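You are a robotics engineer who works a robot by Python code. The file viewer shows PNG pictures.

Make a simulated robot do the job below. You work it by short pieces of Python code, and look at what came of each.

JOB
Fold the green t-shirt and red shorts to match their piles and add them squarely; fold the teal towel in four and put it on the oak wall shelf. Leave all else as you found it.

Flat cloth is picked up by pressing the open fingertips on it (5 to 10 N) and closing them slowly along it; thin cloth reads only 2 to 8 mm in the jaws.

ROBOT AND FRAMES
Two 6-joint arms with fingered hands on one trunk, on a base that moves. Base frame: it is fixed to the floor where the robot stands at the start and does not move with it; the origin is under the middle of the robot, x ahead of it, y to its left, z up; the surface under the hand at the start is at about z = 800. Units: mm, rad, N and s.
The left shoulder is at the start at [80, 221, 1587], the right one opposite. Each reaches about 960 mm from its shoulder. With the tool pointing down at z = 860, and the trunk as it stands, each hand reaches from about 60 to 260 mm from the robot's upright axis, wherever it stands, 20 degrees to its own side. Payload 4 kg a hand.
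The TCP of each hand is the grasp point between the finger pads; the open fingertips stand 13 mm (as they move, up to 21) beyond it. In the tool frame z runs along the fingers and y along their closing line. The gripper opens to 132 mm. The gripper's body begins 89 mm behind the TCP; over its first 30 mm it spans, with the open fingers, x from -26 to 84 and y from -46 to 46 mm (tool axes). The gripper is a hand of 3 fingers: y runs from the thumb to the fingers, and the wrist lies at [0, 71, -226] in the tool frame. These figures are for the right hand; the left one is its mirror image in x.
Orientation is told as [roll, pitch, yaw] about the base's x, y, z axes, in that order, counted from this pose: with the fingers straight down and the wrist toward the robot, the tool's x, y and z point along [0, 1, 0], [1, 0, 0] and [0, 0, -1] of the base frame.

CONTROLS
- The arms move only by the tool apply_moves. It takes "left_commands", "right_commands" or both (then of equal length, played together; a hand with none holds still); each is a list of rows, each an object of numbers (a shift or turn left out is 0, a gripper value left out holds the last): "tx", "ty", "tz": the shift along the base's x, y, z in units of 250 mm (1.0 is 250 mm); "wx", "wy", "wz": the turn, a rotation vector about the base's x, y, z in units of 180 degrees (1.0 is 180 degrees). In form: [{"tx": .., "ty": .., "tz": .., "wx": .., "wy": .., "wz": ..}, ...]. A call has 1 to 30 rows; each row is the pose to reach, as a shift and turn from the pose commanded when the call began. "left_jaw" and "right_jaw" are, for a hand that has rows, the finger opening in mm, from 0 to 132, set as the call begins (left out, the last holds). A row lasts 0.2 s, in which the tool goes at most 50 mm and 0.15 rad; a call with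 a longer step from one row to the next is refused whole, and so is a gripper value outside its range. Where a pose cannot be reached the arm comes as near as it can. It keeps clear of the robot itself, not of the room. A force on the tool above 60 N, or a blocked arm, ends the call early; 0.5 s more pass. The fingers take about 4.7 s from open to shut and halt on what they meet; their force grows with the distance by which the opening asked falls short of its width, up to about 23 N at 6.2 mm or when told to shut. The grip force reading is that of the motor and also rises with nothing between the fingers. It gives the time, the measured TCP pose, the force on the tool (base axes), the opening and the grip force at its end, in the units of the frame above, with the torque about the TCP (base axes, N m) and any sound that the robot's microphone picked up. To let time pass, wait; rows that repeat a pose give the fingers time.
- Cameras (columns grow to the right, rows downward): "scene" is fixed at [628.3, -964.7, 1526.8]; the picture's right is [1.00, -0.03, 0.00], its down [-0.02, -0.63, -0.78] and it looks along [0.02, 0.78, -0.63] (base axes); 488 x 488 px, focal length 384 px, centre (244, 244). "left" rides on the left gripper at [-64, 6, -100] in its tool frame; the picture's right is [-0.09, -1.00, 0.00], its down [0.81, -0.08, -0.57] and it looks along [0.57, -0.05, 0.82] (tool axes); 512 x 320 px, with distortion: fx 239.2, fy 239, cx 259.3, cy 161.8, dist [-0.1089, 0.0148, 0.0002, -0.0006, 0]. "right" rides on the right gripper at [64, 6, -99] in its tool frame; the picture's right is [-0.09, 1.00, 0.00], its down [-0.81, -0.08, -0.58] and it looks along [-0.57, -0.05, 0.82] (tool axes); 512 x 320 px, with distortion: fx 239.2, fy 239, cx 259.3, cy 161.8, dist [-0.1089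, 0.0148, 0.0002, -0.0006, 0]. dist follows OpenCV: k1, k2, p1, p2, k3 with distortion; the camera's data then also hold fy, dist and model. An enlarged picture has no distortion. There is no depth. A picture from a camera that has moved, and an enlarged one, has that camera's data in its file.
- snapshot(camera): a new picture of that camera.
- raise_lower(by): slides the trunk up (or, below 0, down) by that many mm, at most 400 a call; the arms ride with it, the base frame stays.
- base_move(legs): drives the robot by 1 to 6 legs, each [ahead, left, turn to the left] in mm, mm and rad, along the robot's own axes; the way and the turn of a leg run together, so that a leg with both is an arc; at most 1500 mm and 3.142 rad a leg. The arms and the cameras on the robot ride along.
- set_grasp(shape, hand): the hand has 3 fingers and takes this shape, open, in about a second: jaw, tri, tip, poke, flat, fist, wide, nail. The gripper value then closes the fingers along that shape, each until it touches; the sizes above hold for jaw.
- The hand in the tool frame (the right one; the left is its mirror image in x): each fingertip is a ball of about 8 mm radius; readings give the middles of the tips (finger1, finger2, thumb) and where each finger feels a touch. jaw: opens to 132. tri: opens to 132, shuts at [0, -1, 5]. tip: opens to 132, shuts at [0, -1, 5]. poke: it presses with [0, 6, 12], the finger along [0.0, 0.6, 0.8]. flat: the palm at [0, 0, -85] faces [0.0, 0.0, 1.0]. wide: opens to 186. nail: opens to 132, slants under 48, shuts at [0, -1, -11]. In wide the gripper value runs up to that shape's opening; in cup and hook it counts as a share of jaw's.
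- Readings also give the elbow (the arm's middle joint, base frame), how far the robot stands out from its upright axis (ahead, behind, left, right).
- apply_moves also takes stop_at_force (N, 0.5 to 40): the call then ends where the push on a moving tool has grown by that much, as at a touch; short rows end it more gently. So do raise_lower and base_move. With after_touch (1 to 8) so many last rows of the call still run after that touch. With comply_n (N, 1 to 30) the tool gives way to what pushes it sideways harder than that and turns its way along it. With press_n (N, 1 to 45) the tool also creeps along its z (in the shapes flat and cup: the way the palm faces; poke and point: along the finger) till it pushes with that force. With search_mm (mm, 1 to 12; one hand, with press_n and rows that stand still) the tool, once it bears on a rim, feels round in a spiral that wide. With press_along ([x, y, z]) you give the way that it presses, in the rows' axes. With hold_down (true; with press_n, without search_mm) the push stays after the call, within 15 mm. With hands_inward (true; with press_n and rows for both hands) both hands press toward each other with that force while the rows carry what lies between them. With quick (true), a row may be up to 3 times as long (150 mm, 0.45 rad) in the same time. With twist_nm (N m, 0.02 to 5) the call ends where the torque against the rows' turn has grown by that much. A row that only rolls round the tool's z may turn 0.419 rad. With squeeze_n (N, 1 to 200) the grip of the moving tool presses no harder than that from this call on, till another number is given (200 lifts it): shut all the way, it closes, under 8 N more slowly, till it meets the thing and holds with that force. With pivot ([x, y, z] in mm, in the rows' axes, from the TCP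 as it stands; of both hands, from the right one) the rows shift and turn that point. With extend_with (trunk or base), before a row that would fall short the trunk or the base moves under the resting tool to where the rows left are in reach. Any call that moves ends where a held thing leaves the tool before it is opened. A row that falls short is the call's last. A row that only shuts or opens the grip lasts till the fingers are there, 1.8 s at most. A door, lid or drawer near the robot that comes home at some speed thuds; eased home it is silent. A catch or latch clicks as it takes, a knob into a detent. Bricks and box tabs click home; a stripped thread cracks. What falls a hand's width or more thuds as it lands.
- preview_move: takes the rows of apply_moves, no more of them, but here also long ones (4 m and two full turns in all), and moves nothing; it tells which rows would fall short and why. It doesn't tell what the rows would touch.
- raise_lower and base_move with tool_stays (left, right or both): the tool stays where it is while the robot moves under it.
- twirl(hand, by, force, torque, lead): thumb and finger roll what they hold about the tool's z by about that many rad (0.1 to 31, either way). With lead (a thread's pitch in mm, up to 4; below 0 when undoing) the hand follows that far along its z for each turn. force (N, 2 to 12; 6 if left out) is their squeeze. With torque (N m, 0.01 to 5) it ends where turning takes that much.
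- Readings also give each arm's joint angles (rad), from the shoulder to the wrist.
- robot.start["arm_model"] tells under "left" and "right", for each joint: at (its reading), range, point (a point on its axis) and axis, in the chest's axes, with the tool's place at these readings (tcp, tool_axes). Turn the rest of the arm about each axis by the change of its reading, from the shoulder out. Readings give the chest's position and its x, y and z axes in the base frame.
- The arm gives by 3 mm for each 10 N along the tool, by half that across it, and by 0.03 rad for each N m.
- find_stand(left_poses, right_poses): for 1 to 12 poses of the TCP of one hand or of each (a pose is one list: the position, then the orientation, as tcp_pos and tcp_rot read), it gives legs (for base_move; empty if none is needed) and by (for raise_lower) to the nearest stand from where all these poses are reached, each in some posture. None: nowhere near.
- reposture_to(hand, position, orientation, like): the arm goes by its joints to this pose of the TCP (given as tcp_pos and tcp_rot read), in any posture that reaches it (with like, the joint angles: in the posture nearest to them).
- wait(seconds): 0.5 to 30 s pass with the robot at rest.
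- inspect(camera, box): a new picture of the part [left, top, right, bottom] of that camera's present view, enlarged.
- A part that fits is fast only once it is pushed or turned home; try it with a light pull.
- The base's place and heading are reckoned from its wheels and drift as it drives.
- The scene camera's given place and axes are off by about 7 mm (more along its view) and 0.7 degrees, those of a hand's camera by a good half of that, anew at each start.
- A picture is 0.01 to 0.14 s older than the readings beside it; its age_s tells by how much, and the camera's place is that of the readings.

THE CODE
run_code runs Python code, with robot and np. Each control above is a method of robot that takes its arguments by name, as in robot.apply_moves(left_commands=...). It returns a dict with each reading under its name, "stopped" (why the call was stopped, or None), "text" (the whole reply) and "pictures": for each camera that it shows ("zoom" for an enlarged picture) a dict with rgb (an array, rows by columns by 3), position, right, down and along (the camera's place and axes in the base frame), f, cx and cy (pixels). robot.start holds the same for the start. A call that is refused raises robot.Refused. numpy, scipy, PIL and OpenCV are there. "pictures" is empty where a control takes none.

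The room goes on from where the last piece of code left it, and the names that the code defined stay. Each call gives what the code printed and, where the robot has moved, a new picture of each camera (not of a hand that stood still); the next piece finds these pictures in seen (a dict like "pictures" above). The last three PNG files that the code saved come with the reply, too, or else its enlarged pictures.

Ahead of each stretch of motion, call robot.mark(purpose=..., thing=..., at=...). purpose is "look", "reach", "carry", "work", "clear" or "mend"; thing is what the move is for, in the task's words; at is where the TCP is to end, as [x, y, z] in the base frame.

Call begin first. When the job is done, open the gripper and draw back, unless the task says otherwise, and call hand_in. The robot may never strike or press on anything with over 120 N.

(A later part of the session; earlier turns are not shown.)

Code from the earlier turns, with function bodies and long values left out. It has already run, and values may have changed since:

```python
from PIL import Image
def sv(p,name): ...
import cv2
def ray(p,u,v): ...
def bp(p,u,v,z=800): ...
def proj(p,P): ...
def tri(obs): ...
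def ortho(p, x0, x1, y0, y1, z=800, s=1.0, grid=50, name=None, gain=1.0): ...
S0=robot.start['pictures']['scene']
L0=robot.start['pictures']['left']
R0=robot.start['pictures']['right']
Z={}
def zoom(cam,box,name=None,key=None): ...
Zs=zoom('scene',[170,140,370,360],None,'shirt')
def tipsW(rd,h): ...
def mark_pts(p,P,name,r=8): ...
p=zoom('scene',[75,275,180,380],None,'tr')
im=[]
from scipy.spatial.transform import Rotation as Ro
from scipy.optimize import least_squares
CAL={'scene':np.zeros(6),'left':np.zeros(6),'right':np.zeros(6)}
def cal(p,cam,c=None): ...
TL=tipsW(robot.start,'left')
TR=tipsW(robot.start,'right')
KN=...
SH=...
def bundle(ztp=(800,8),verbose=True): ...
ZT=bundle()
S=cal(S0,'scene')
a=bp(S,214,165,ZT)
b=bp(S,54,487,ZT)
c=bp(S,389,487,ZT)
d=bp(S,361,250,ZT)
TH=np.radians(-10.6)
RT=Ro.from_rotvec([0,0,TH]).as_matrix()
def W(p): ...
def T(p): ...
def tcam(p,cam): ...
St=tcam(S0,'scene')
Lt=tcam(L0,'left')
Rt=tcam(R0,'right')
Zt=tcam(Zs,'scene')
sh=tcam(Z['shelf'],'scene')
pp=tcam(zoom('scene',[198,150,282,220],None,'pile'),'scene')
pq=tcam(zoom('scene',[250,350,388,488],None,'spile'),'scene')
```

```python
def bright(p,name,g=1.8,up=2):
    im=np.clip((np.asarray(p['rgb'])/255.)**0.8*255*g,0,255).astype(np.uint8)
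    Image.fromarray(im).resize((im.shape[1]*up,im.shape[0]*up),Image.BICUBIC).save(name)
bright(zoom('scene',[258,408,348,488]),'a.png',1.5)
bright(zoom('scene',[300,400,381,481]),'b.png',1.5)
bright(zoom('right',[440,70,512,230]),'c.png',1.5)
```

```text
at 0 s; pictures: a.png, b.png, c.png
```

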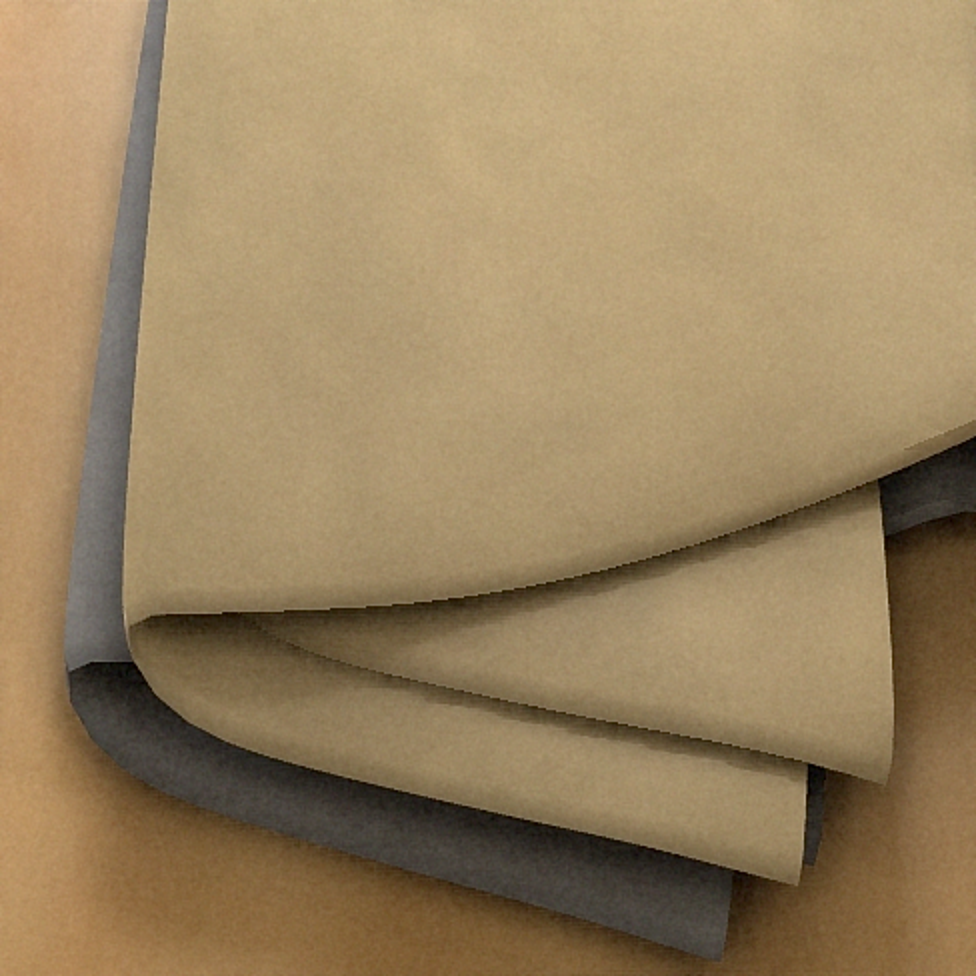

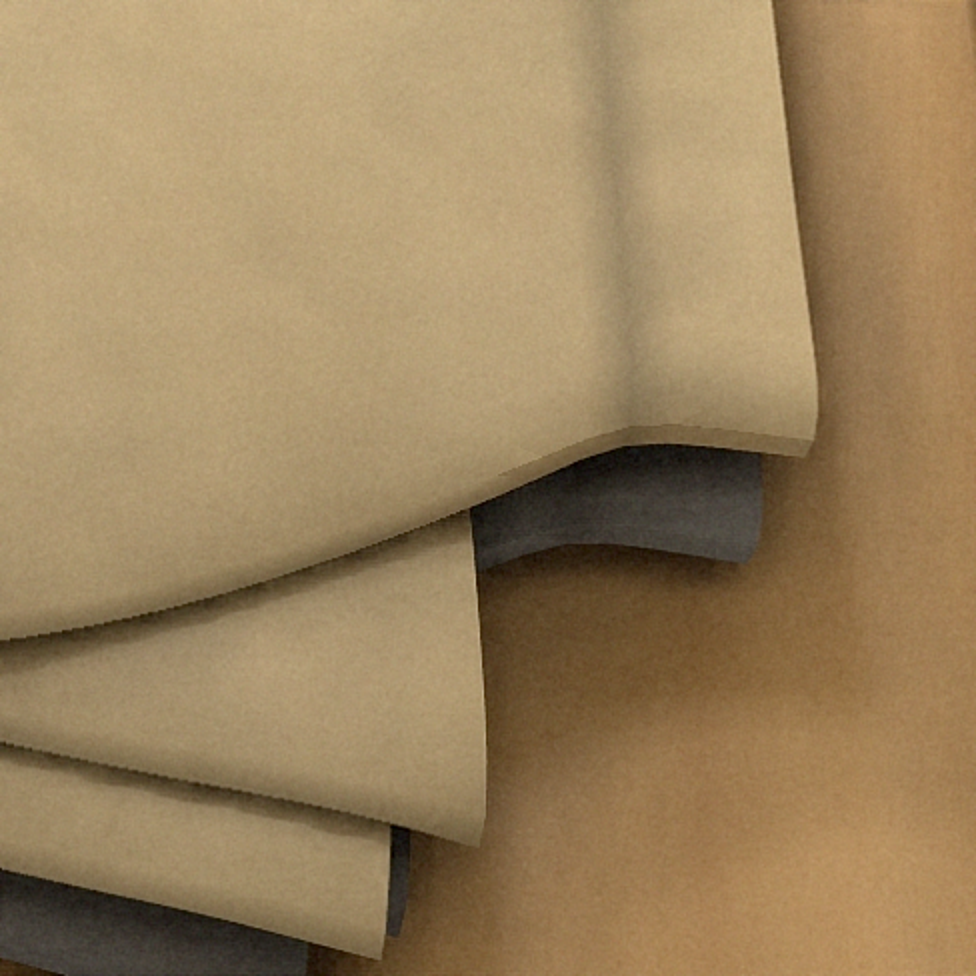

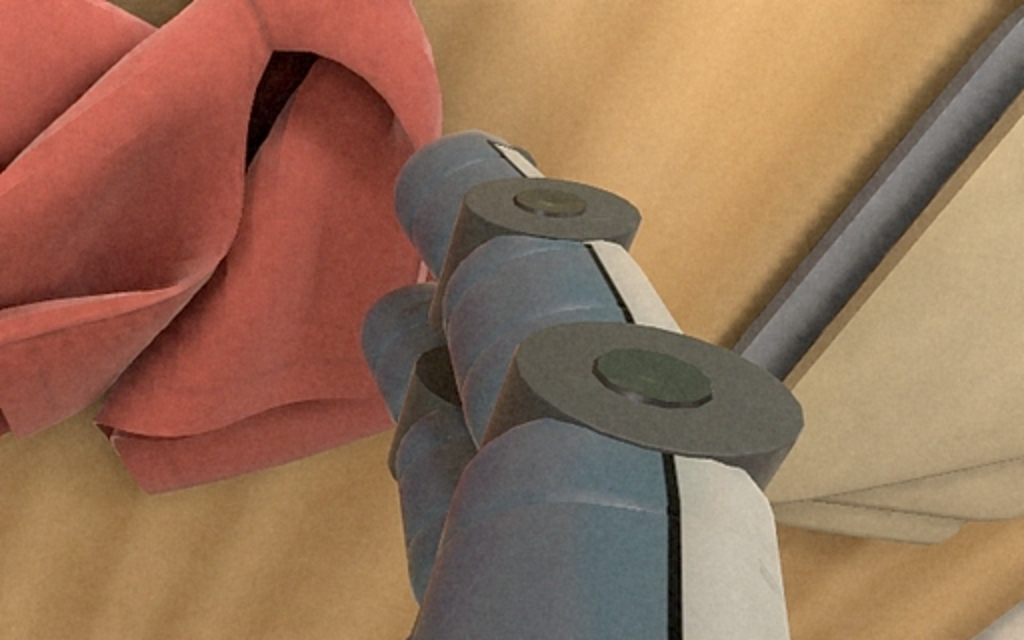

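```python
AM=robot.start['arm_model']
R0T=np.array([[0,1,0],[1,0,0],[0,0,-1.]]).T
def rpy2R(r): return Ro.from_euler('xyz',r).as_matrix()@R0T
def R2rpy(R): return Ro.from_matrix(R@R0T.T).as_euler('xyz')
def rod(a,t):
    K=np.array([[0,-a[2],a[1]],[a[2],0,-a[0]],[-a[1],a[0],0]]);return np.eye(3)+np.sin(t)*K+(1-np.cos(t))*K@K
MOD={}
for h in AM:
    m=AM[h];ax=np.array(m['axis'],float);n=np.linalg.norm(ax,axis=1);n[n==0]=1
    U,_,V=np.linalg.svd(np.array(m['tool_axes']).T)
    MOD[h]=dict(at=np.array(m['at']),ax=ax/n[:,None],pt=np.array(m['point']),tcp=np.array(m['tcp']),R=U@V,rg=np.array(m['range']))
IDX=[0,1,3,4,5,6]
def fk(h,q,full=False):
    m=MOD[h];R=np.eye(3);t=np.zeros(3);P=[];A=[]
    for i in range(7):
        P.append(R@m['pt'][i]+t);A.append(R@m['ax'][i])
        if i==2: continue
        Ri=rod(m['ax'][i],q[i]-m['at'][i]);t=t+R@(m['pt'][i]-Ri@m['pt'][i]);R=R@Ri
    if full: return R@m['tcp']+t,R@m['R'],np.array(P),np.array(A)
    return R@m['tcp']+t,R@m['R']
def ik(h,p,R,q0,it=60):
    q=np.array(q0,float);rg=MOD[h]['rg']
    for k in range(it):
        pp,RR,P,A=fk(h,q,True)
        e=np.r_[(p-pp)/250,Ro.from_matrix(R@RR.T).as_rotvec()]
        if np.linalg.norm(e)<1e-4: break
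        J=np.array([np.r_[np.cross(A[i],pp-P[i])/250,A[i]] for i in IDX]).T
        dq=np.linalg.solve(J.T@J+1e-4*np.eye(6),J.T@e);dq*=min(1,0.4/np.abs(dq).max())
        q[IDX]+=dq;q=np.clip(q,rg[:,0],rg[:,1])
    return q,np.linalg.norm(e)
# tool orientation in table axes: yaw (deg, as told), then lean la (fingers toward +a) and lb (fingers toward +b)
def ori(yaw,la=0,lb=0):
    return Ro.from_rotvec(np.radians([lb,-la,0])).as_matrix()@rod([0,0,1],np.radians(yaw))@R0T
def chest(a,b,z,hd=0): return (np.array([a,b,z],float),rod([0,0,1],np.radians(hd)))
def solveT(h,C,p,R,q0=None):
    c,Rc=C;pl=Rc.T@(np.asarray(p,float)-c);Rl=Rc.T@R
    seeds=[q0] if q0 is not None else [np.array([0,0.5,0,1.0,s5,s6,s7]) for s5,s6 in [(0,-1.2),(1.5,-1.2),(-1.5,-1.2),(2.5,1.2),(-2.5,1.2)] for s7 in (-2,0,2)]
    out=[]
    for s in seeds:
        q,e=ik(h,pl,Rl,s)
        if e<3e-3 and not any(np.abs(q-o).max()<0.05 for o in out): out.append(q)
    return out
C=chest(140,0,1300)
for h,p in [('left',(500,70,812)),('right',(562,-245,812)),('left',(930,70,812)),('right',(868,-245,812))]:
    print(h,p)
    for yaw in [0,45,90,135,180,-135,-90,-45]:
        for la in [0,30]:
            s=solveT(h,C,p,ori(yaw,la))
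            print('  ',yaw,la,[x[IDX].round(2).tolist() for x in s])
```

```text
left (500, 70, 812)
   0 0 []
   0 30 []
   45 0 []
   45 30 [[-0.45, -0.35, 2.32, 0.43, -1.74, 1.23], [-0.45, -0.35, 2.32, -2.71, 1.74, -1.91]]
   90 0 [[-0.28, -0.18, 2.2, 0.68, -1.74, 2.07], [-0.28, -0.18, 2.2, -2.47, 1.74, -1.07]]
   90 30 [[-0.45, -0.51, 2.35, 0.47, -1.13, 1.78], [-0.45, -0.51, 2.35, -2.67, 1.13, -1.36]]
   135 0 [[-0.42, -0.29, 2.29, 0.24, -1.34, 2.8]]
   135 30 [[-0.68, -0.6, 2.32, -0.24, -0.62, 3.0]]
   180 0 [[-0.62, -0.27, 2.28, -0.39, -1.42, -2.58], [-0.62, -0.27, 2.28, 2.75, 1.42, 0.57]]
   180 30 [[-0.95, -0.53, 2.25, -1.07, -1.06, -1.97], [-0.95, -0.53, 2.25, 2.08, 1.06, 1.17]]
   -135 0 [[-0.72, -0.14, 2.16, -0.73, -1.87, -1.92], [-0.72, -0.14, 2.16, 2.41, 1.87, 1.22]]
   -135 30 [[-1.01, -0.38, 2.19, -1.12, -1.65, -1.4], [-1.01, -0.38, 2.19, 2.02, 1.65, 1.74]]
   -90 0 []
   -90 30 []
   -45 0 []
   -45 30 []
right (562, -245, 812)
   0 0 []
   0 30 []
   45 0 []
   45 30 [[-0.09, -0.24, 2.23, -0.52, -1.99, -0.79], [-0.09, -0.24, 2.23, 2.63, 1.99, 2.36]]
   90 0 [[-0.13, -0.04, 2.06, -0.77, -1.99, -1.78], [-0.13, -0.04, 2.05, 2.37, 1.99, 1.36]]
   90 30 [[-0.19, -0.37, 2.26, -0.78, -1.54, -1.3], [-0.19, -0.37, 2.26, 2.36, 1.53, 1.84]]
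   135 0 [[-0.08, -0.18, 2.19, -0.51, -1.52, -2.38], [-0.08, -0.18, 2.19, 2.63, 1.52, 0.76]]
   135 30 [[-0.13, -0.52, 2.28, -0.77, -0.9, -1.87], [-0.13, -0.52, 2.27, 2.37, 0.9, 1.27]]
   180 0 []
   180 30 [[0.15, -0.57, 2.27, 0.3, -0.5, 2.83], [0.15, -0.57, 2.27, -2.84, 0.5, -0.31]]
   -135 0 [[0.25, -0.16, 2.17, 0.59, -1.61, 2.25], [0.25, -0.16, 2.17, -2.55, 1.61, -0.89]]
   -135 30 [[0.38, -0.48, 2.25, 0.92, -1.1, 1.69], [0.38, -0.48, 2.25, -2.22, 1.1, -1.45]]
   -90 0 []
   -90 30 [[0.39, -0.33, 2.22, 0.84, -1.68, 1.18], [0.39, -0.33, 2.22, -2.3, 1.68, -1.96]]
   -45 0 []
   -45 30 []
left (930, 70, 812)
   0 0 []
   0 30 []
   45 0 []
   45 30 [[-0.16, 0.88, 0.63, 0.47, -1.46, 0.77], [-0.16, 0.88, 0.63, -2.67, 1.46, -2.37]]
   90 0 []
   90 30 [[-0.14, 0.67, 0.94, 0.71, -1.12, 1.36], [-0.14, 0.67, 0.94, -2.43, 1.12, -1.78]]
   135 0 [[-0.15, 1.08, 0.24, 0.55, -0.81, 2.23], [-0.15, 1.09, 0.23, -2.59, 0.8, -0.92]]
   135 30 [[-0.18, 0.53, 1.11, 0.55, -0.62, 2.11], [-0.18, 0.53, 1.11, -2.59, 0.62, -1.03]]
   180 0 [[-0.23, 0.93, 0.55, -0.21, -0.8, -2.82]]
   180 30 [[-0.28, 0.51, 1.11, -0.58, -0.48, -2.52], [-0.28, 0.51, 1.11, 2.56, 0.48, 0.62]]
   -135 0 []
   -135 30 [[-0.35, 0.63, 0.95, -1.01, -0.96, -1.52], [-0.35, 0.63, 0.95, 2.13, 0.96, 1.62]]
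   -90 0 []
   -90 30 [[-0.36, 0.84, 0.64, -0.85, -1.37, -0.89], [-0.36, 0.84, 0.64, 2.29, 1.37, 2.25]]
   -45 0 []
   -45 30 []
right (868, -245, 812)
   0 0 []
   0 30 [[0.04, 0.65, 1.08, -0.01, -1.91, -0.05]]
   45 0 []
   45 30 [[-0.04, 0.58, 1.16, -0.48, -1.76, -0.7], [-0.04, 0.58, 1.16, 2.66, 1.76, 2.44]]
   90 0 [[-0.07, 0.88, 0.65, -0.69, -1.58, -1.49], [-0.07, 0.88, 0.64, 2.45, 1.58, 1.65]]
   90 30 [[-0.08, 0.45, 1.31, -0.75, -1.37, -1.29], [-0.08, 0.45, 1.31, 2.39, 1.37, 1.85]]
   135 0 [[-0.04, 0.65, 1.06, -0.52, -1.24, -2.27], [-0.04, 0.65, 1.06, 2.62, 1.24, 0.88]]
   135 30 [[-0.05, 0.32, 1.44, -0.71, -0.85, -1.94], [-0.05, 0.32, 1.44, 2.43, 0.85, 1.2]]
   180 0 []
   180 30 []
   -135 0 [[0.13, 0.67, 1.03, 0.56, -1.28, 2.18], [0.13, 0.67, 1.03, -2.58, 1.28, -0.96]]
   -135 30 [[0.15, 0.33, 1.42, 0.8, -0.92, 1.84], [0.15, 0.33, 1.42, -2.34, 0.92, -1.3]]
   -90 0 [[0.15, 0.92, 0.57, 0.69, -1.6, 1.4], [0.15, 0.92, 0.57, -2.45, 1.6, -1.74]]
   -90 30 [[0.18, 0.47, 1.28, 0.79, -1.43, 1.21], [0.18, 0.47, 1.28, -2.35, 1.43, -1.93]]
   -45 0 []
   -45 30 [[0.13, 0.6, 1.14, 0.48, -1.79, 0.62], [0.13, 0.6, 1.14, -2.66, 1.79, -2.52]]
at 0 s; pictures: none, as the robot has not moved
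```

```python
from scipy.interpolate import PchipInterpolator, CubicSpline
from scipy.spatial.transform import Slerp
ST={'r':robot.start}
OFF=np.zeros(3)  # odometry correction hook (table axes)
def upd(r):
    if 'left_tcp_pos' in r: ST['r']=r
    return r
def pose(h,r=None):
    r=r or ST['r']; return T(r[h+'_tcp_pos']),RT.T@rpy2R(r[h+'_tcp_rot'])
def curC(r=None):
    r=r or ST['r'];U,_,V=np.linalg.svd(np.array(r['chest axes']).T); return T(r['chest position']),RT.T@(U@V)
def curq(h): return np.array(ST['r'][h+'_joint angles'])
def tips(h,r=None):
    r=r or ST['r'];p,R=pose(h,r);return p+np.array(r[h+'_fingertips'])@R.T
SHELF=dict(lo=np.array([760,-370,1150.]),hi=np.array([1100,330,1215.]))
def boxd(P,B): return np.linalg.norm(np.maximum(0,np.maximum(B['lo']-P,P-B['hi'])),axis=-1)
def spheres(h,C,q):
    c,Rc=C;p,R,P,A=fk(h,q,True);p=Rc@p+c;R=Rc@R;P=P@Rc.T+c
    sg=1 if h=='right' else -1;o=[]
    for t in np.linspace(0.3,1,4): o.append((*(P[1]+(P[3]-P[1])*t),60 if t<1 else 75))
    for t in np.linspace(0.2,0.85,5): o.append((*(P[4]+(P[5]-P[4])*t),48))
    o.append((*P[5],72)); o.append((*P[6],48))
    for v,r in [((0,0,-112),50),((sg*68,6,-105),26),((0,0,-60),36),((0,0,-20),24)]: o.append((*(p+R@np.array(v,float)),r))
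    return np.array(o)
def check(paths,C=None,q0=None,verbose=True):
    C=C or curC();out={};SP={}
    for h,pl in paths.items():
        q=np.array(q0[h]) if q0 else curq(h);bad=[];cl=[];Q=[];SP[h]=[]
        for i,(p,R) in enumerate(pl):
            q,e=ik(h,C[1].T@(p-C[0]),C[1].T@R,q);Q.append(q)
            if e>4e-3: bad.append((i,round(e,2)))
            s=spheres(h,C,q);SP[h].append(s);cl.append(((boxd(s[:,:3],SHELF)-s[:,3]).min(),(s[:-2,2]-s[:-2,3]).min()-800))
        Q=np.array(Q);cl=np.array(cl);out[h]=Q[-1]
        if verbose: print(h,'bad',bad,'shelf',cl[:,0].min().round(0),'@',cl[:,0].argmin(),'table',cl[:,1].min().round(0),'elbow',Q[:,3].min().round(2),Q[:,3].max().round(2),'j5',np.abs(Q[:,4]).max().round(2),'j6',np.abs(Q[:,5]).min().round(2),np.abs(Q[:,5]).max().round(2),'j7',np.abs(Q[:,6]).max().round(2))
    if len(paths)==1:
        o='left' if 'right' in paths else 'right';SP[o]=[spheres(o,C,np.array(q0[o]) if q0 and o in q0 else curq(o))]*len(pl)
    d=[(np.linalg.norm(a[:,None,:3]-b[None,:,:3],axis=-1)-a[:,None,3]-b[None,:,3]).min() for a,b in zip(SP['left'],SP['right'])]
    if verbose: print('  between arms',round(min(d)),'@',int(np.argmin(d)))
    return out
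def plan(wp,step=40,rstep=0.125,start=None,n=None):
    # wp: {hand:[(p,R),...]} equal counts; smooth path through them, shared timing
    K={}
    for h,l in wp.items():
        s=start[h] if start else pose(h);K[h]=[s]
        for p,R in l: K[h].append((np.array(p,float),K[h][-1][1] if R is None else R))
    m=len(next(iter(K.values())))
    d=[max(max(np.linalg.norm(k[i+1][0]-k[i][0])/step,Ro.from_matrix(k[i+1][1]@k[i][1].T).magnitude()/rstep,1e-3) for k in K.values()) for i in range(m-1)]
    t=np.r_[0,np.cumsum(d)];N=n or max(2,int(np.ceil(t[-1]*1.05))+1)
    while True:
        w=np.ones(N)
        if N>=4: w[0]=0.6;w[-1]=0.45
        ts=np.minimum(np.cumsum(w)/w.sum()*t[-1],t[-1]);out={};ok=True
        for h,k in K.items():
            P=PchipInterpolator(t,np.array([x[0] for x in k]))(ts);Rs=Slerp(t,Ro.from_matrix([x[1] for x in k]))(ts).as_matrix()
            out[h]=list(zip(P,Rs));A=[k[0]]+out[h]
            for x,y in zip(A,A[1:]):
                if np.linalg.norm(x[0]-y[0])>48 or Ro.from_matrix(y[1]@x[1].T).magnitude()>0.145: ok=False
        if ok: return out
        N+=1
def rows(h,pl,ref=None):
    p0,R0=ref or pose(h);o=[]
    for p,R in pl:
        d=W(p-p0)/250;w=W(Ro.from_matrix(R@R0.T).as_rotvec())/np.pi
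        o.append(dict(zip(['tx','ty','tz','wx','wy','wz'],map(float,np.r_[d,w]))))
    return o
def rep(r=None,hs=('left','right')):
    r=r or ST['r']
    print('t',r['t'],'stopped',r['stopped'],'chest',T(r['chest position']).round(0),[ (k,v) for k,v in r.items() if 'sound' in k or 'heard' in k])
    for h in hs:
        p,R=pose(h,r)
        print(' ',h,p.round(1),'yaw',round(np.degrees(np.arctan2(R[1,1],R[0,1]))),'z',R[:,2].round(2),'F',T(r[h+'_wrist_force']).round(1),'gap',r[h+'_finger_gap'],'gf',r[h+'_gripper_force'],'tipz',tips(h,r)[:,2].round(1),{k:v for k,v in r.items() if k.startswith(h) and 'touch' in k})
def run(paths,jaw=None,quiet=False,**kw):
    n=len(next(iter(paths.values())));parts=int(np.ceil(n/30));k=int(np.ceil(n/parts))
    for i in range(0,n,k):
        a=dict(kw)
        for h,pl in paths.items():
            a[h+'_commands']=rows(h,pl[i:i+k])
            if jaw and h in jaw: a[h+'_jaw']=jaw[h]
        r=upd(robot.apply_moves(**a))
        if r['stopped']: break
    if not quiet: rep(r,list(paths))
    return r
def mark(purpose,thing,at): robot.mark(purpose=purpose,thing=thing,at=[float(x) for x in W(at).round(0)])
near={'left':[((490,47,815),ori(120)),((520,47,880),ori(110)),((625,47,925),ori(90)),((730,47,870),ori(70)),((765,47,825),ori(60))],
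      'right':[((563,-222,815),ori(-90)),((577,-222,848),ori(-90)),((625,-222,872),ori(-90)),((675,-222,848),ori(-90)),((695,-222,825),ori(-90))]}
far={'left':[((940,42,815),ori(60,10)),((910,42,870),ori(70,35)),((805,42,915),ori(90,45)),((700,42,870),ori(110,45)),((665,42,830),ori(120,45))],
      'right':[((867,-225,815),ori(-90,10)),((853,-225,848),ori(-90,35)),((805,-225,872),ori(-90,45)),((755,-225,848),ori(-90,45)),((735,-225,825),ori(-90,45))]}
for z in [1250,1300,1350,1400,1450]:
    C=chest(143,-40,z);print('== z',z)
    for nm,wp in [('near',near),('far',far)]:
        pl=plan({h:v[1:] for h,v in wp.items()},start={h:(np.array(v[0][0],float),v[0][1]) for h,v in wp.items()})
        pl={h:[(np.array(wp[h][0][0],float),wp[h][0][1])]+v for h,v in pl.items()}
        print(nm);check(pl,C,q0={'left':[0,.5,0,1,.6,-1.4,1.6],'right':[0,.5,0,1,.6,-1.4,1.6]})
print('bottle',tri([(St,119,187),(Lt,350,293)]))
```

```text
== z 1250
near
left bad [(4, np.float64(0.07)), (5, np.float64(0.14)), (6, np.float64(0.17)), (7, np.float64(0.17)), (8, np.float64(0.16)), (9, np.float64(0.15)), (10, np.float64(0.13)), (11, np.float64(0.11))] shelf -23.0 @ 8 table -2.0 elbow 1.29 2.45 j5 0.86 j6 1.62 2.01 j7 2.55
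right bad [(0, np.float64(0.1)), (1, np.float64(0.14)), (2, np.float64(0.18)), (3, np.float64(0.2)), (4, np.float64(0.22)), (5, np.float64(0.22)), (6, np.float64(0.2)), (7, np.float64(0.17)), (8, np.float64(0.13)), (9, np.float64(0.08)), (10, np.float64(0.03)), (11, np.float64(0.01))] shelf 42.0 @ 9 table 1.0 elbow 1.76 2.18 j5 0.89 j6 2.01 2.01 j7 2.06
  between arms 161 @ 6
far
left bad [(0, np.float64(0.13)), (1, np.float64(0.05))] shelf 3.0 @ 6 table -2.0 elbow 0.43 2.21 j5 0.62 j6 0.76 1.65 j7 1.98
right bad [] shelf 37.0 @ 2 table 0.0 elbow 1.13 2.02 j5 0.79 j6 1.37 1.67 j7 1.58
  between arms 170 @ 8
== z 1300
near
left bad [(6, np.float64(0.05)), (7, np.float64(0.06)), (8, np.float64(0.05)), (9, np.float64(0.03))] shelf -22.0 @ 8 table 49.0 elbow 1.19 2.37 j5 0.81 j6 1.46 2.01 j7 2.48
right bad [(2, np.float64(0.03)), (3, np.float64(0.06)), (4, np.float64(0.08)), (5, np.float64(0.08)), (6, np.float64(0.07)), (7, np.float64(0.04))] shelf 42.0 @ 9 table 49.0 elbow 1.67 2.1 j5 0.82 j6 1.92 2.01 j7 1.93
  between arms 170 @ 6
far
left bad [(0, np.float64(0.19)), (1, np.float64(0.12))] shelf 3.0 @ 6 table 49.0 elbow 0.43 2.1 j5 0.63 j6 0.62 1.6 j7 1.87
right bad [] shelf 37.0 @ 2 table 49.0 elbow 1.01 1.91 j5 0.82 j6 1.27 1.57 j7 1.49
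  between arms 170 @ 8
== z 1350
near
left bad [] shelf -22.0 @ 8 table 77.0 elbow 1.06 2.26 j5 0.76 j6 1.32 1.96 j7 2.41
right bad [] shelf 42.0 @ 9 table 77.0 elbow 1.56 1.99 j5 0.77 j6 1.81 1.96 j7 1.81
  between arms 174 @ 7
far
left bad [(0, np.float64(0.29)), (1, np.float64(0.22)), (2, np.float64(0.05)), (3, np.float64(2.8)), (4, np.float64(2.32)), (5, np.float64(2.7)), (6, np.float64(2.04)), (7, np.float64(1.89)), (8, np.float64(1.78)), (9, np.float64(1.69)), (10, np.float64(1.61)), (11, np.float64(1.54)), (12, np.float64(1.49)), (13, np.float64(1.47))] shelf -72.0 @ 4 table 96.0 elbow 0.03 2.08 j5 1.12 j6 0.72 1.97 j7 3.0
right bad [] shelf 37.0 @ 2 table 54.0 elbow 0.84 1.78 j5 0.86 j6 1.17 1.45 j7 1.39
  between arms 99 @ 7
== z 1400
near
left bad [] shelf -22.0 @ 8 table 77.0 elbow 0.87 2.15 j5 0.73 j6 1.19 1.86 j7 2.33
right bad [] shelf 42.0 @ 9 table 77.0 elbow 1.43 1.87 j5 0.73 j6 1.71 1.86 j7 1.71
  between arms 174 @ 7
far
left bad [(0, np.float64(0.38)), (1, np.float64(0.31)), (2, np.float64(0.18)), (4, np.float64(2.63)), (5, np.float64(2.46)), (6, np.float64(2.52)), (7, np.float64(1.97)), (8, np.float64(1.86)), (9, np.float64(1.77)), (10, np.float64(1.7)), (11, np.float64(1.64)), (12, np.float64(1.61)), (13, np.float64(1.61))] shelf -72.0 @ 6 table 101.0 elbow 0.03 1.96 j5 0.81 j6 0.64 1.85 j7 3.0
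right bad [] shelf 37.0 @ 2 table 54.0 elbow 0.56 1.64 j5 0.91 j6 1.08 1.31 j7 1.26
  between arms 103 @ 7
== z 1450
near
left bad [] shelf -22.0 @ 8 table 77.0 elbow 0.58 2.01 j5 0.71 j6 1.06 1.75 j7 2.26
right bad [] shelf 42.0 @ 9 table 77.0 elbow 1.27 1.74 j5 0.71 j6 1.59 1.75 j7 1.61
  between arms 174 @ 7
far
left bad [(0, np.float64(0.47)), (1, np.float64(0.4)), (2, np.float64(0.28)), (3, np.float64(0.15)), (4, np.float64(2.66)), (5, np.float64(2.63)), (6, np.float64(2.37)), (7, np.float64(2.07)), (8, np.float64(1.95)), (9, np.float64(1.87)), (10, np.float64(1.81)), (11, np.float64(1.77)), (12, np.float64(1.78)), (13, np.float64(1.8))] shelf -72.0 @ 6 table 112.0 elbow 0.09 1.83 j5 0.8 j6 0.6 1.72 j7 3.0
right bad [(0, np.float64(0.12)), (1, np.float64(0.01)), (2, np.float64(2.64)), (3, np.float64(2.46)), (4, np.float64(2.35)), (5, np.float64(2.49)), (6, np.float64(2.32)), (7, np.float64(2.26)), (8, np.float64(2.25)), (9, np.float64(2.24)), (10, np.float64(2.24)), (11, np.float64(2.25)), (12, np.float64(2.28)), (13, np.float64(2.29))] shelf -72.0 @ 2 table 83.0 elbow 0.03 1.5 j5 0.95 j6 1.0 1.18 j7 3.0
  between arms -4 @ 7
bottle (array([145.9, 310.1, 826.6]), [14.4, 14.4])
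at 0 s; pictures: none, as the robot has not moved
```

```python
pz=zoom('left',[280,200,470,320],None,'Lfl');bright(pz,'a.png',1.4)
ps=zoom('scene',[70,100,180,210],None,'Sfl');bright(ps,'b.png',1.1)
for z in [700,750,800]: print(z,bp(Lt,325,232,z).round(0),bp(Lt,322,238,z).round(0),bp(Lt,350,295,z).round(0),bp(St,119,187,z).round(0),bp(St,217,89,z).round(0),bp(St,100,197,z).round(0))
```

```text
700 [176. 314. 700.] [174. 336. 700.] [-44. 587. 700.] [ 32. 487. 700.] [ 149. 1871.  700.] [-11. 399. 700.]
750 [214. 258. 750.] [212. 277. 750.] [ 26. 492. 750.] [ 78. 408. 750.] [ 188. 1707.  750.] [ 38. 325. 750.]
800 [252. 202. 800.] [251. 218. 800.] [ 96. 396. 800.] [124. 328. 800.] [ 227. 1544.  800.] [ 86. 250. 800.]
at 0 s; pictures: a.png, b.png
```

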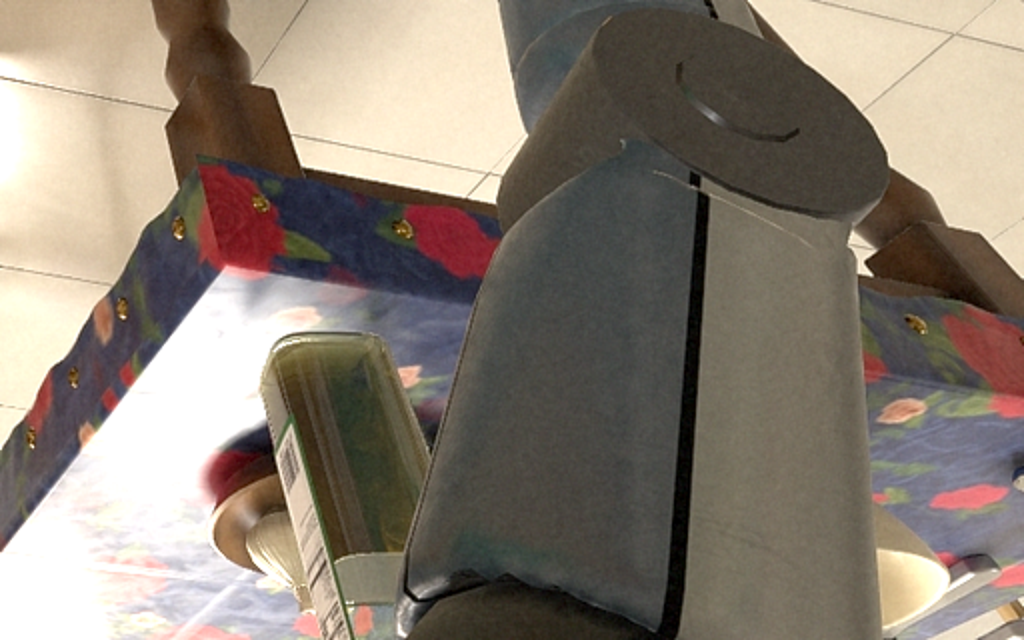

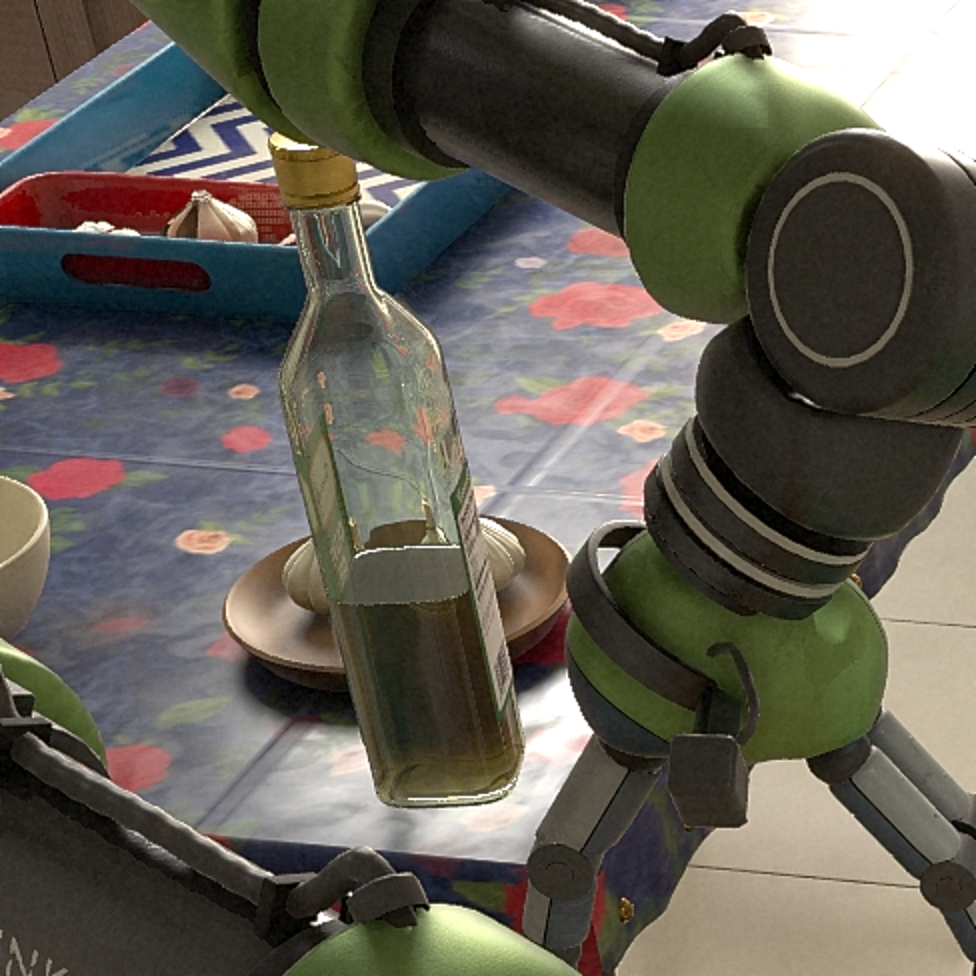

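```python
pzt=tcam(pz,'left');pst=tcam(ps,'scene')
X,e=tri([(pzt,325/2,334/2),(pst,445/2,805/2)]);print('bottle base',X,e)
print('corner',bp(pzt,222/2,268/2,X[2]).round(0))
o,d=ray(pst,310/2,140/2);t=(X[1]+28-o[1])/d[1];print('bottle top',(o+d*t).round(0))
near['left']=[((490,47,815),ori(120)),((520,47,878),ori(110,5)),((625,47,915),ori(90,10)),((730,47,865),ori(75,15)),((765,47,825),ori(65,10))]
far['left']=[((935,45,815),ori(75,20)),((905,45,868),ori(80,38)),((805,45,905),ori(90,48)),((700,45,865),ori(110,48)),((665,45,830),ori(120,48))]
far['right'][0]=((867,-225,815),ori(-90,10))
for a,z in [(143,1350),(143,1300),(143,1270),(190,1350),(190,1320)]:
    C=chest(a,-20,z);print('== ',a,z)
    for nm,wp in [('near',near),('far',far)]:
        pl=plan({h:v[1:] for h,v in wp.items()},start={h:(np.array(v[0][0],float),v[0][1]) for h,v in wp.items()})
        pl={h:[(np.array(wp[h][0][0],float),wp[h][0][1])]+v for h,v in pl.items()}
        print(nm);check(pl,C,q0={'left':[0,.5,0,1,.6,-1.4,1.6],'right':[0,.5,0,1,.6,-1.4,1.6]})
```

```text
bottle base [ 79.5 408.2 733.2] [0.4, 0.4]
corner [160. 366. 733.]
bottle top [  73.  436. 1027.]
==  143 1350
near
left bad [] shelf 17.0 @ 9 table 77.0 elbow 1.28 2.28 j5 0.66 j6 1.29 1.77 j7 2.48
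right bad [] shelf 42.0 @ 9 table 77.0 elbow 1.55 1.99 j5 0.78 j6 1.84 2.0 j7 1.78
  between arms 170 @ 8
far
left bad [(0, np.float64(0.06))] shelf 22.0 @ 5 table 55.0 elbow 0.32 1.94 j5 0.73 j6 0.4 1.21 j7 1.71
right bad [] shelf 38.0 @ 2 table 54.0 elbow 0.83 1.77 j5 0.88 j6 1.21 1.47 j7 1.36
  between arms 172 @ 7
==  143 1300
near
left bad [] shelf 17.0 @ 9 table 48.0 elbow 1.4 2.38 j5 0.68 j6 1.44 1.88 j7 2.54
right bad [(0, np.float64(0.0)), (1, np.float64(0.04)), (2, np.float64(0.08)), (3, np.float64(0.11)), (4, np.float64(0.12)), (5, np.float64(0.12)), (6, np.float64(0.1)), (7, np.float64(0.07)), (8, np.float64(0.03))] shelf 42.0 @ 9 table 50.0 elbow 1.66 2.09 j5 0.83 j6 1.94 2.01 j7 1.9
  between arms 169 @ 7
far
left bad [] shelf 22.0 @ 5 table 48.0 elbow 0.5 2.07 j5 0.68 j6 0.52 1.33 j7 1.89
right bad [] shelf 38.0 @ 2 table 49.0 elbow 1.0 1.9 j5 0.84 j6 1.3 1.59 j7 1.46
  between arms 172 @ 7
==  143 1270
near
left bad [] shelf 17.0 @ 9 table 18.0 elbow 1.46 2.44 j5 0.7 j6 1.53 1.95 j7 2.58
right bad [(0, np.float64(0.09)), (1, np.float64(0.12)), (2, np.float64(0.17)), (3, np.float64(0.19)), (4, np.float64(0.2)), (5, np.float64(0.2)), (6, np.float64(0.18)), (7, np.float64(0.15)), (8, np.float64(0.1)), (9, np.float64(0.06)), (10, np.float64(0.01))] shelf 42.0 @ 9 table 20.0 elbow 1.72 2.14 j5 0.87 j6 2.0 2.01 j7 1.97
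  between arms 167 @ 7
far
left bad [] shelf 22.0 @ 5 table 19.0 elbow 0.66 2.14 j5 0.66 j6 0.6 1.4 j7 1.97
right bad [] shelf 38.0 @ 2 table 20.0 elbow 1.08 1.97 j5 0.83 j6 1.36 1.65 j7 1.52
  between arms 172 @ 7
==  190 1350
near
left bad [] shelf 17.0 @ 9 table 77.0 elbow 1.49 2.37 j5 0.66 j6 1.22 1.79 j7 2.54
right bad [(4, np.float64(0.01)), (5, np.float64(0.02)), (6, np.float64(0.01))] shelf 42.0 @ 9 table 77.0 elbow 1.72 2.11 j5 0.78 j6 1.88 2.01 j7 1.78
  between arms 170 @ 8
far
left bad [] shelf 22.0 @ 5 table 55.0 elbow 0.78 2.04 j5 0.67 j6 0.33 1.32 j7 1.83
right bad [] shelf 38.0 @ 2 table 54.0 elbow 1.13 1.9 j5 0.89 j6 1.23 1.57 j7 1.44
  between arms 172 @ 7
==  190 1320
near
left bad [] shelf 17.0 @ 9 table 68.0 elbow 1.55 2.44 j5 0.67 j6 1.31 1.85 j7 2.58
right bad [(2, np.float64(0.05)), (3, np.float64(0.08)), (4, np.float64(0.1)), (5, np.float64(0.1)), (6, np.float64(0.09)), (7, np.float64(0.06)), (8, np.float64(0.02))] shelf 42.0 @ 9 table 69.0 elbow 1.79 2.18 j5 0.82 j6 1.94 2.01 j7 1.86
  between arms 169 @ 7
far
left bad [] shelf 22.0 @ 5 table 55.0 elbow 0.9 2.12 j5 0.65 j6 0.41 1.4 j7 1.94
right bad [] shelf 38.0 @ 2 table 54.0 elbow 1.22 1.98 j5 0.87 j6 1.28 1.63 j7 1.49
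  between arms 172 @ 7
at 0 s; pictures: none, as the robot has not moved
```

```python
BOT=dict(lo=np.array([35,395,700.]),hi=np.array([115,475,1035.]))
mark('reach','green t-shirt',(547,-111,942))
r=upd(robot.base_move(legs=[[135.7,-41.6,-0.185]]));rep(r);print(r['robot x, y, heading']);print(r['text'][-600:])
```

```text
t 2.4 stopped None chest [ 141.  -29. 1587.] []
  left [ 545.9 -104.6  943.2] yaw 0 z [-0.  0. -1.] F [ 0.1 -0.2  0.3] gap 132.0 gf 0.1 tipz [938.4 937.6 939.2] {}
  right [ 557.9 -530.1  939.5] yaw 1 z [-0.  0. -1.] F [-0.3 -0.3 -0.7] gap 132.0 gf 0.0 tipz [934.4 934.1 935.6] {}
[131.8, -55.9, -0.178]
02, 0.002, -0.176]
right_wrist_force: [-0.3, -0.2, -0.7]
right_torque: [0.05, -0.03, -0.02]
right_finger_gap: 132.0
right_gripper_force: 0.0
right_shape: jaw
right_fingertips: [[12.5, 74.1, 5.0], [-13.2, 73.9, 5.2], [0.3, -74.4, 4.0]]
right_joint angles: [0.613, 0.339, 0.0, 1.11, -0.421, -2.014, -0.684]
right_elbow: [284.0, -398.0, 1246.0]
trunk travel left (down, up): [-839.0, 1.0]
robot x, y, heading: [131.8, -55.9, -0.178]
stands out: [550.0, 290.0, 320.0, 560.0]
chest position: [132.9, -54.1, 1586.8]
chest axes: [[0.9843, -0.1764, -0.0013], [0.1764, 0.9843, 0.0009], [0.0011, -0.0011, 1.0]]
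at 2 s; pictures: scene, right, left
```

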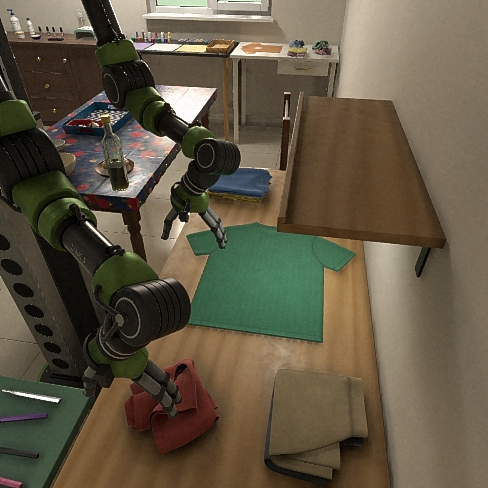

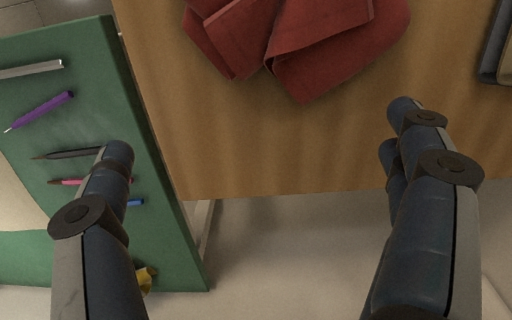

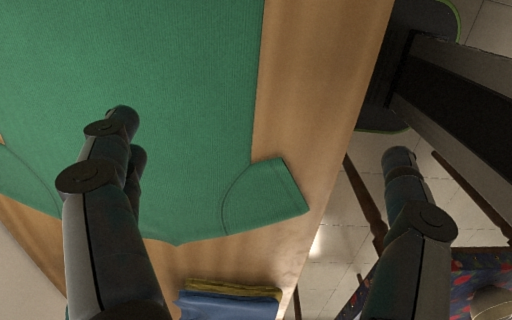

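```python
def cam(c): return tcam(seen[c],c)
def snap(c): return tcam(robot.snapshot(camera=c)['pictures'][c],c)
def zc(c,box,name=None,g=1.3,up=2):
    p=tcam(robot.inspect(camera=c,box=box)['pictures']['zoom'],c)
    if name: bright(p,name,g,up)
    return p
L1=cam('left');R1=cam('right')
ortho(L1,400,1000,-200,600,z=803,s=1.2,name='a.png')
for n,uv in dict(slLhi=(309,211),slLlo=(282,157),ap=(251,165),neck=(177,246)).items(): print(n,bp(L1,*uv,803).round(0))
ortho(R1,400,1000,-800,-400,z=800,s=1.2,name='b.png')
pl=plan({'left':[((491,47,905),ori(120))],'right':[((563,-222,905),ori(-95,4))]})
print(len(pl['left']));check(pl)
r=robot.preview_move(left_commands=rows('left',pl['left']),right_commands=rows('right',pl['right']));print(r['text'])
```

```text
slLhi [459.  79. 803.]
slLlo [513. -12. 803.]
ap [550.   4. 803.]
neck [663. 186. 803.]
19
left bad [] shelf 73.0 @ 0 table 167.0 elbow 1.12 1.73 j5 0.7 j6 0.93 1.98 j7 2.22
right bad [(0, np.float64(0.03)), (1, np.float64(0.09)), (2, np.float64(0.14)), (3, np.float64(0.17)), (4, np.float64(0.2)), (5, np.float64(0.21)), (6, np.float64(0.2)), (7, np.float64(0.18)), (8, np.float64(0.14)), (9, np.float64(0.09)), (10, np.float64(0.03))] shelf 99.0 @ 8 table 167.0 elbow 1.1 1.57 j5 0.71 j6 1.46 2.01 j7 1.4
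  between arms 177 @ 18
right hand would fall short: row 1, 2, 3, 4, 5, 6, 7, 8, 9, 10, 11, 12, 13, 14, 15, 16, 17, 18, 19 (row 1: joint 5 at its end (1 is at the shoulder); short by 9.0 mm and 0.052 rad; another posture of the arm reaches the last pose; with extend_with the robot looks for a place from which the rows are in reach)
left fingertips at the last pose, as now bent (base frame): [[478.0, 30.0, 900.0], [455.0, 22.0, 900.0], [516.0, -114.0, 901.0]]
right fingertips at the last pose, as now bent (base frame): [[504.0, -396.0, 901.0], [481.0, -389.0, 899.0], [533.0, -249.0, 902.0]]
at 2 s; pictures: scene, a.png, b.png
```

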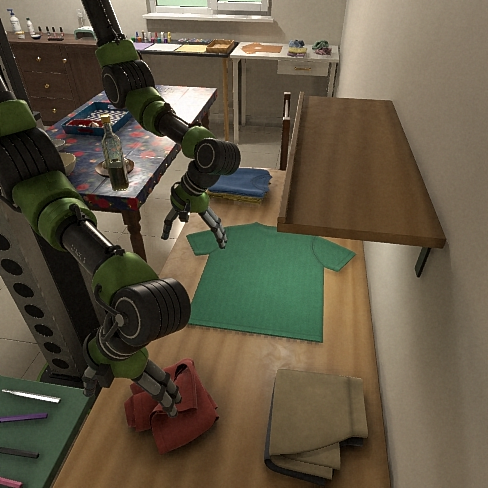

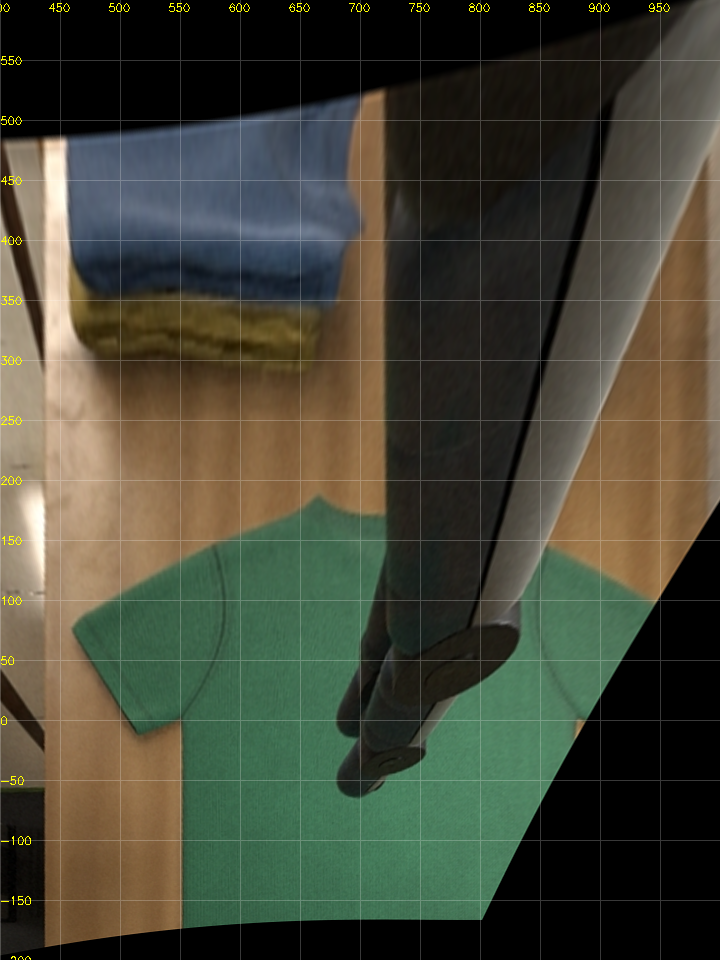

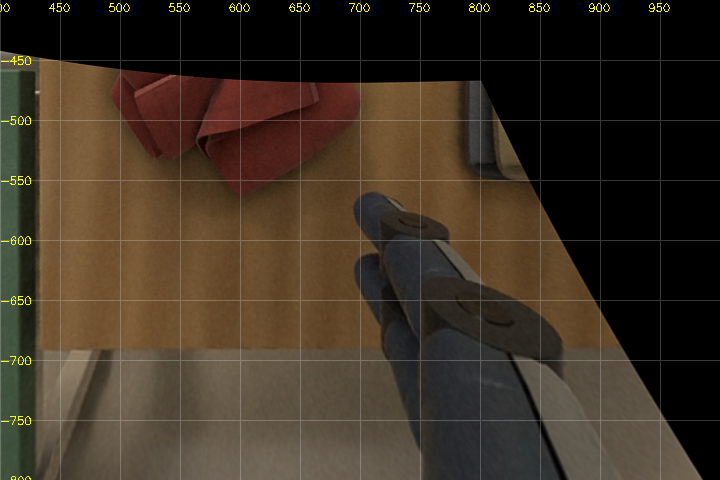

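```python
pl=plan({'left':[((520,-30,925),ori(55,0)),((492,49,905),ori(120))],'right':[((560,-400,925),ori(-42,20)),((564,-221,905),ori(-95,3))]})
print(len(pl['left']));check(pl)
r=robot.preview_move(left_commands=rows('left',pl['left']),right_commands=rows('right',pl['right']));print(r['text'])
if 'fall short' not in r['text']:
    mark('reach','green t-shirt',(492,49,905))
    r=run(pl,jaw={'left':45,'right':45}); print(r['left_fingertips'],r['right_fingertips'])
```

```text
19
left bad [] shelf 74.0 @ 0 table 167.0 elbow 1.13 1.73 j5 0.7 j6 0.93 1.98 j7 2.21
right bad [(0, np.float64(0.02)), (1, np.float64(0.05)), (2, np.float64(0.07)), (3, np.float64(0.07)), (4, np.float64(0.06)), (5, np.float64(0.03))] shelf 136.0 @ 0 table 167.0 elbow 1.12 1.57 j5 0.71 j6 1.47 2.01 j7 1.42
  between arms 178 @ 18
right hand would fall short: row 1, 2, 3, 4, 5, 6, 7, 8, 9, 10, 11, 12, 13, 14, 15, 16, 17, 18, 19 (row 1: joint 5 at its end (1 is at the shoulder); short by 7.0 mm and 0.052 rad; another posture of the arm reaches the last pose; with extend_with the robot looks for a place from which the rows are in reach)
left fingertips at the last pose, as now bent (base frame): [[479.0, 32.0, 900.0], [457.0, 24.0, 900.0], [518.0, -112.0, 901.0]]
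right fingertips at the last pose, as now bent (base frame): [[505.0, -395.0, 901.0], [482.0, -389.0, 900.0], [534.0, -248.0, 902.0]]
at 2 s; pictures: scene
```

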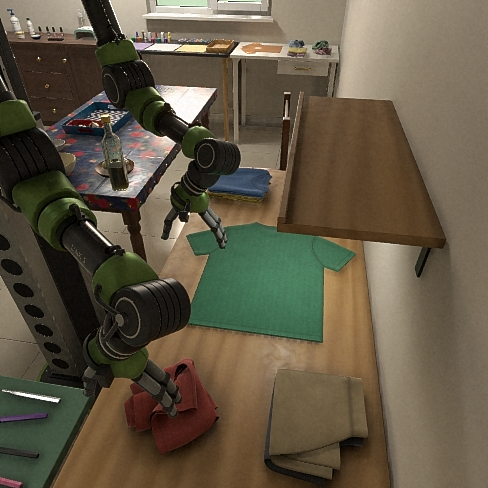

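```python
for lim in MOD.values(): lim['rg'][5]=[-1.965,1.965]
pl=plan({'left':[((538,-80,935),ori(18,0)),((520,-25,920),ori(60,0)),((492,49,905),ori(120))],
         'right':[((562,-495,930),ori(-5,17,-6)),((562,-380,915),ori(-48,22,-5)),((564,-221,905),ori(-95,3))]})
print(len(pl['left']));check(pl)
r=robot.preview_move(left_commands=rows('left',pl['left']),right_commands=rows('right',pl['right']));print(r['text'])
if 'fall short' not in r['text']:
    mark('reach','green t-shirt',(492,49,905))
    r=run(pl,jaw={'left':45,'right':45}); print(r['left_fingertips'],r['right_fingertips'])
```

```text
19
left bad [(0, np.float64(0.02))] shelf 73.0 @ 0 table 167.0 elbow 1.12 1.73 j5 0.7 j6 0.93 1.96 j7 2.21
right bad [(0, np.float64(0.02))] shelf 136.0 @ 0 table 167.0 elbow 1.17 1.58 j5 0.71 j6 1.47 1.96 j7 1.42
  between arms 178 @ 18
every row is in reach
left fingertips at the last pose, as now bent (base frame): [[479.0, 32.0, 900.0], [457.0, 24.0, 900.0], [518.0, -112.0, 901.0]]
right fingertips at the last pose, as now bent (base frame): [[505.0, -395.0, 901.0], [482.0, -389.0, 900.0], [534.0, -248.0, 902.0]]
t 7.6 stopped None chest [ 140.  -27. 1587.] []
  left [492.2  49.6 905.5] yaw 120 z [-0. -0. -1.] F [ 0.1 -0.1  0.2] gap 43.8 gf 0.0 tipz [900.9 900.7 901.1] {}
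  right [ 563.9 -220.5  905.2] yaw -95 z [ 0.05  0.   -1.  ] F [-0.2 -0.4 -0.3] gap 44.2 gf 0.2 tipz [899.2 898.6 901.3] {}
[[-11.9, 30.0, 4.5], [11.2, 30.1, 4.8], [0.1, -30.5, 4.5]] [[12.0, 29.8, 6.4], [-11.6, 29.9, 5.8], [0.2, -31.5, 4.1]]
at 8 s; pictures: scene, right, left
```

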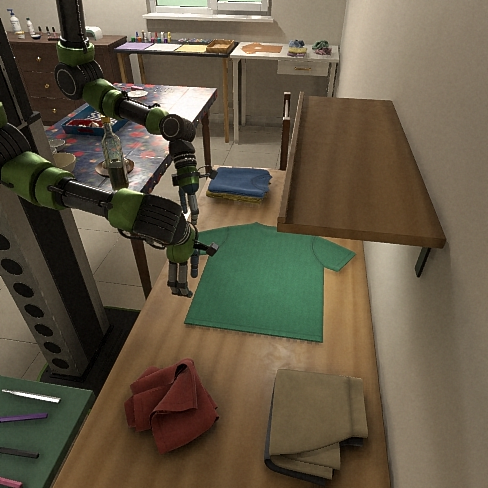

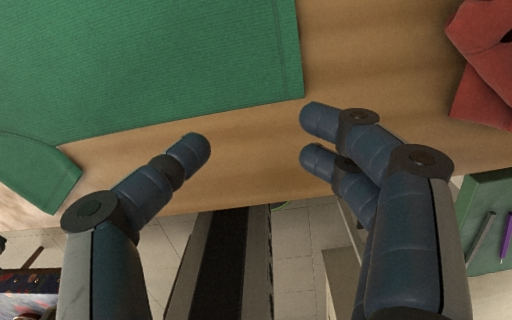

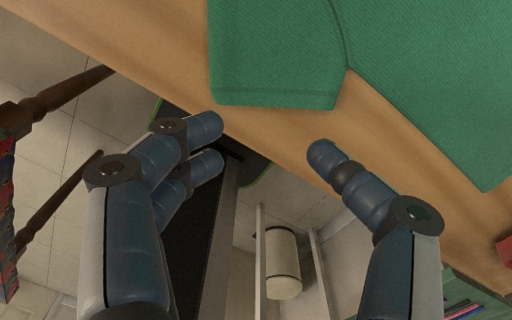

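```python
L2=cam('left');R2=cam('right')
for n,uv in dict(slLhi=(214,103),slLlo=(334,110),ap=(348,68),hem=(484,192)).items(): print('L',n,bp(L2,*uv,803).round(0))
for n,uv in dict(hem=(304,97),ap=(56,146),slLlo=(83,173)).items(): print('R',n,bp(R2,*uv,803).round(0))
mark('reach','green t-shirt',(492,49,905))
r=upd(robot.raise_lower(by=-235,tool_stays='both'));rep(r)
```

```text
L slLhi [458.  79. 803.]
L slLlo [514. -14. 803.]
L ap [549.   3. 803.]
L hem [ 554. -257.  803.]
R hem [ 554. -258.  803.]
R ap [551.   5. 803.]
R slLlo [513.  -8. 803.]
t 11.7 stopped None chest [ 140.  -27. 1352.] []
  left [491.8  49.5 906. ] yaw 120 z [-0. -0. -1.] F [0.2 0.1 0.1] gap 43.8 gf 0.0 tipz [901.4 901.2 901.6] {}
  right [ 563.9 -220.8  906.4] yaw -95 z [ 0.05  0.   -1.  ] F [ 0.1 -0.3 -0.3] gap 44.2 gf 0.0 tipz [900.4 899.8 902.5] {}
at 12 s; pictures: scene
```

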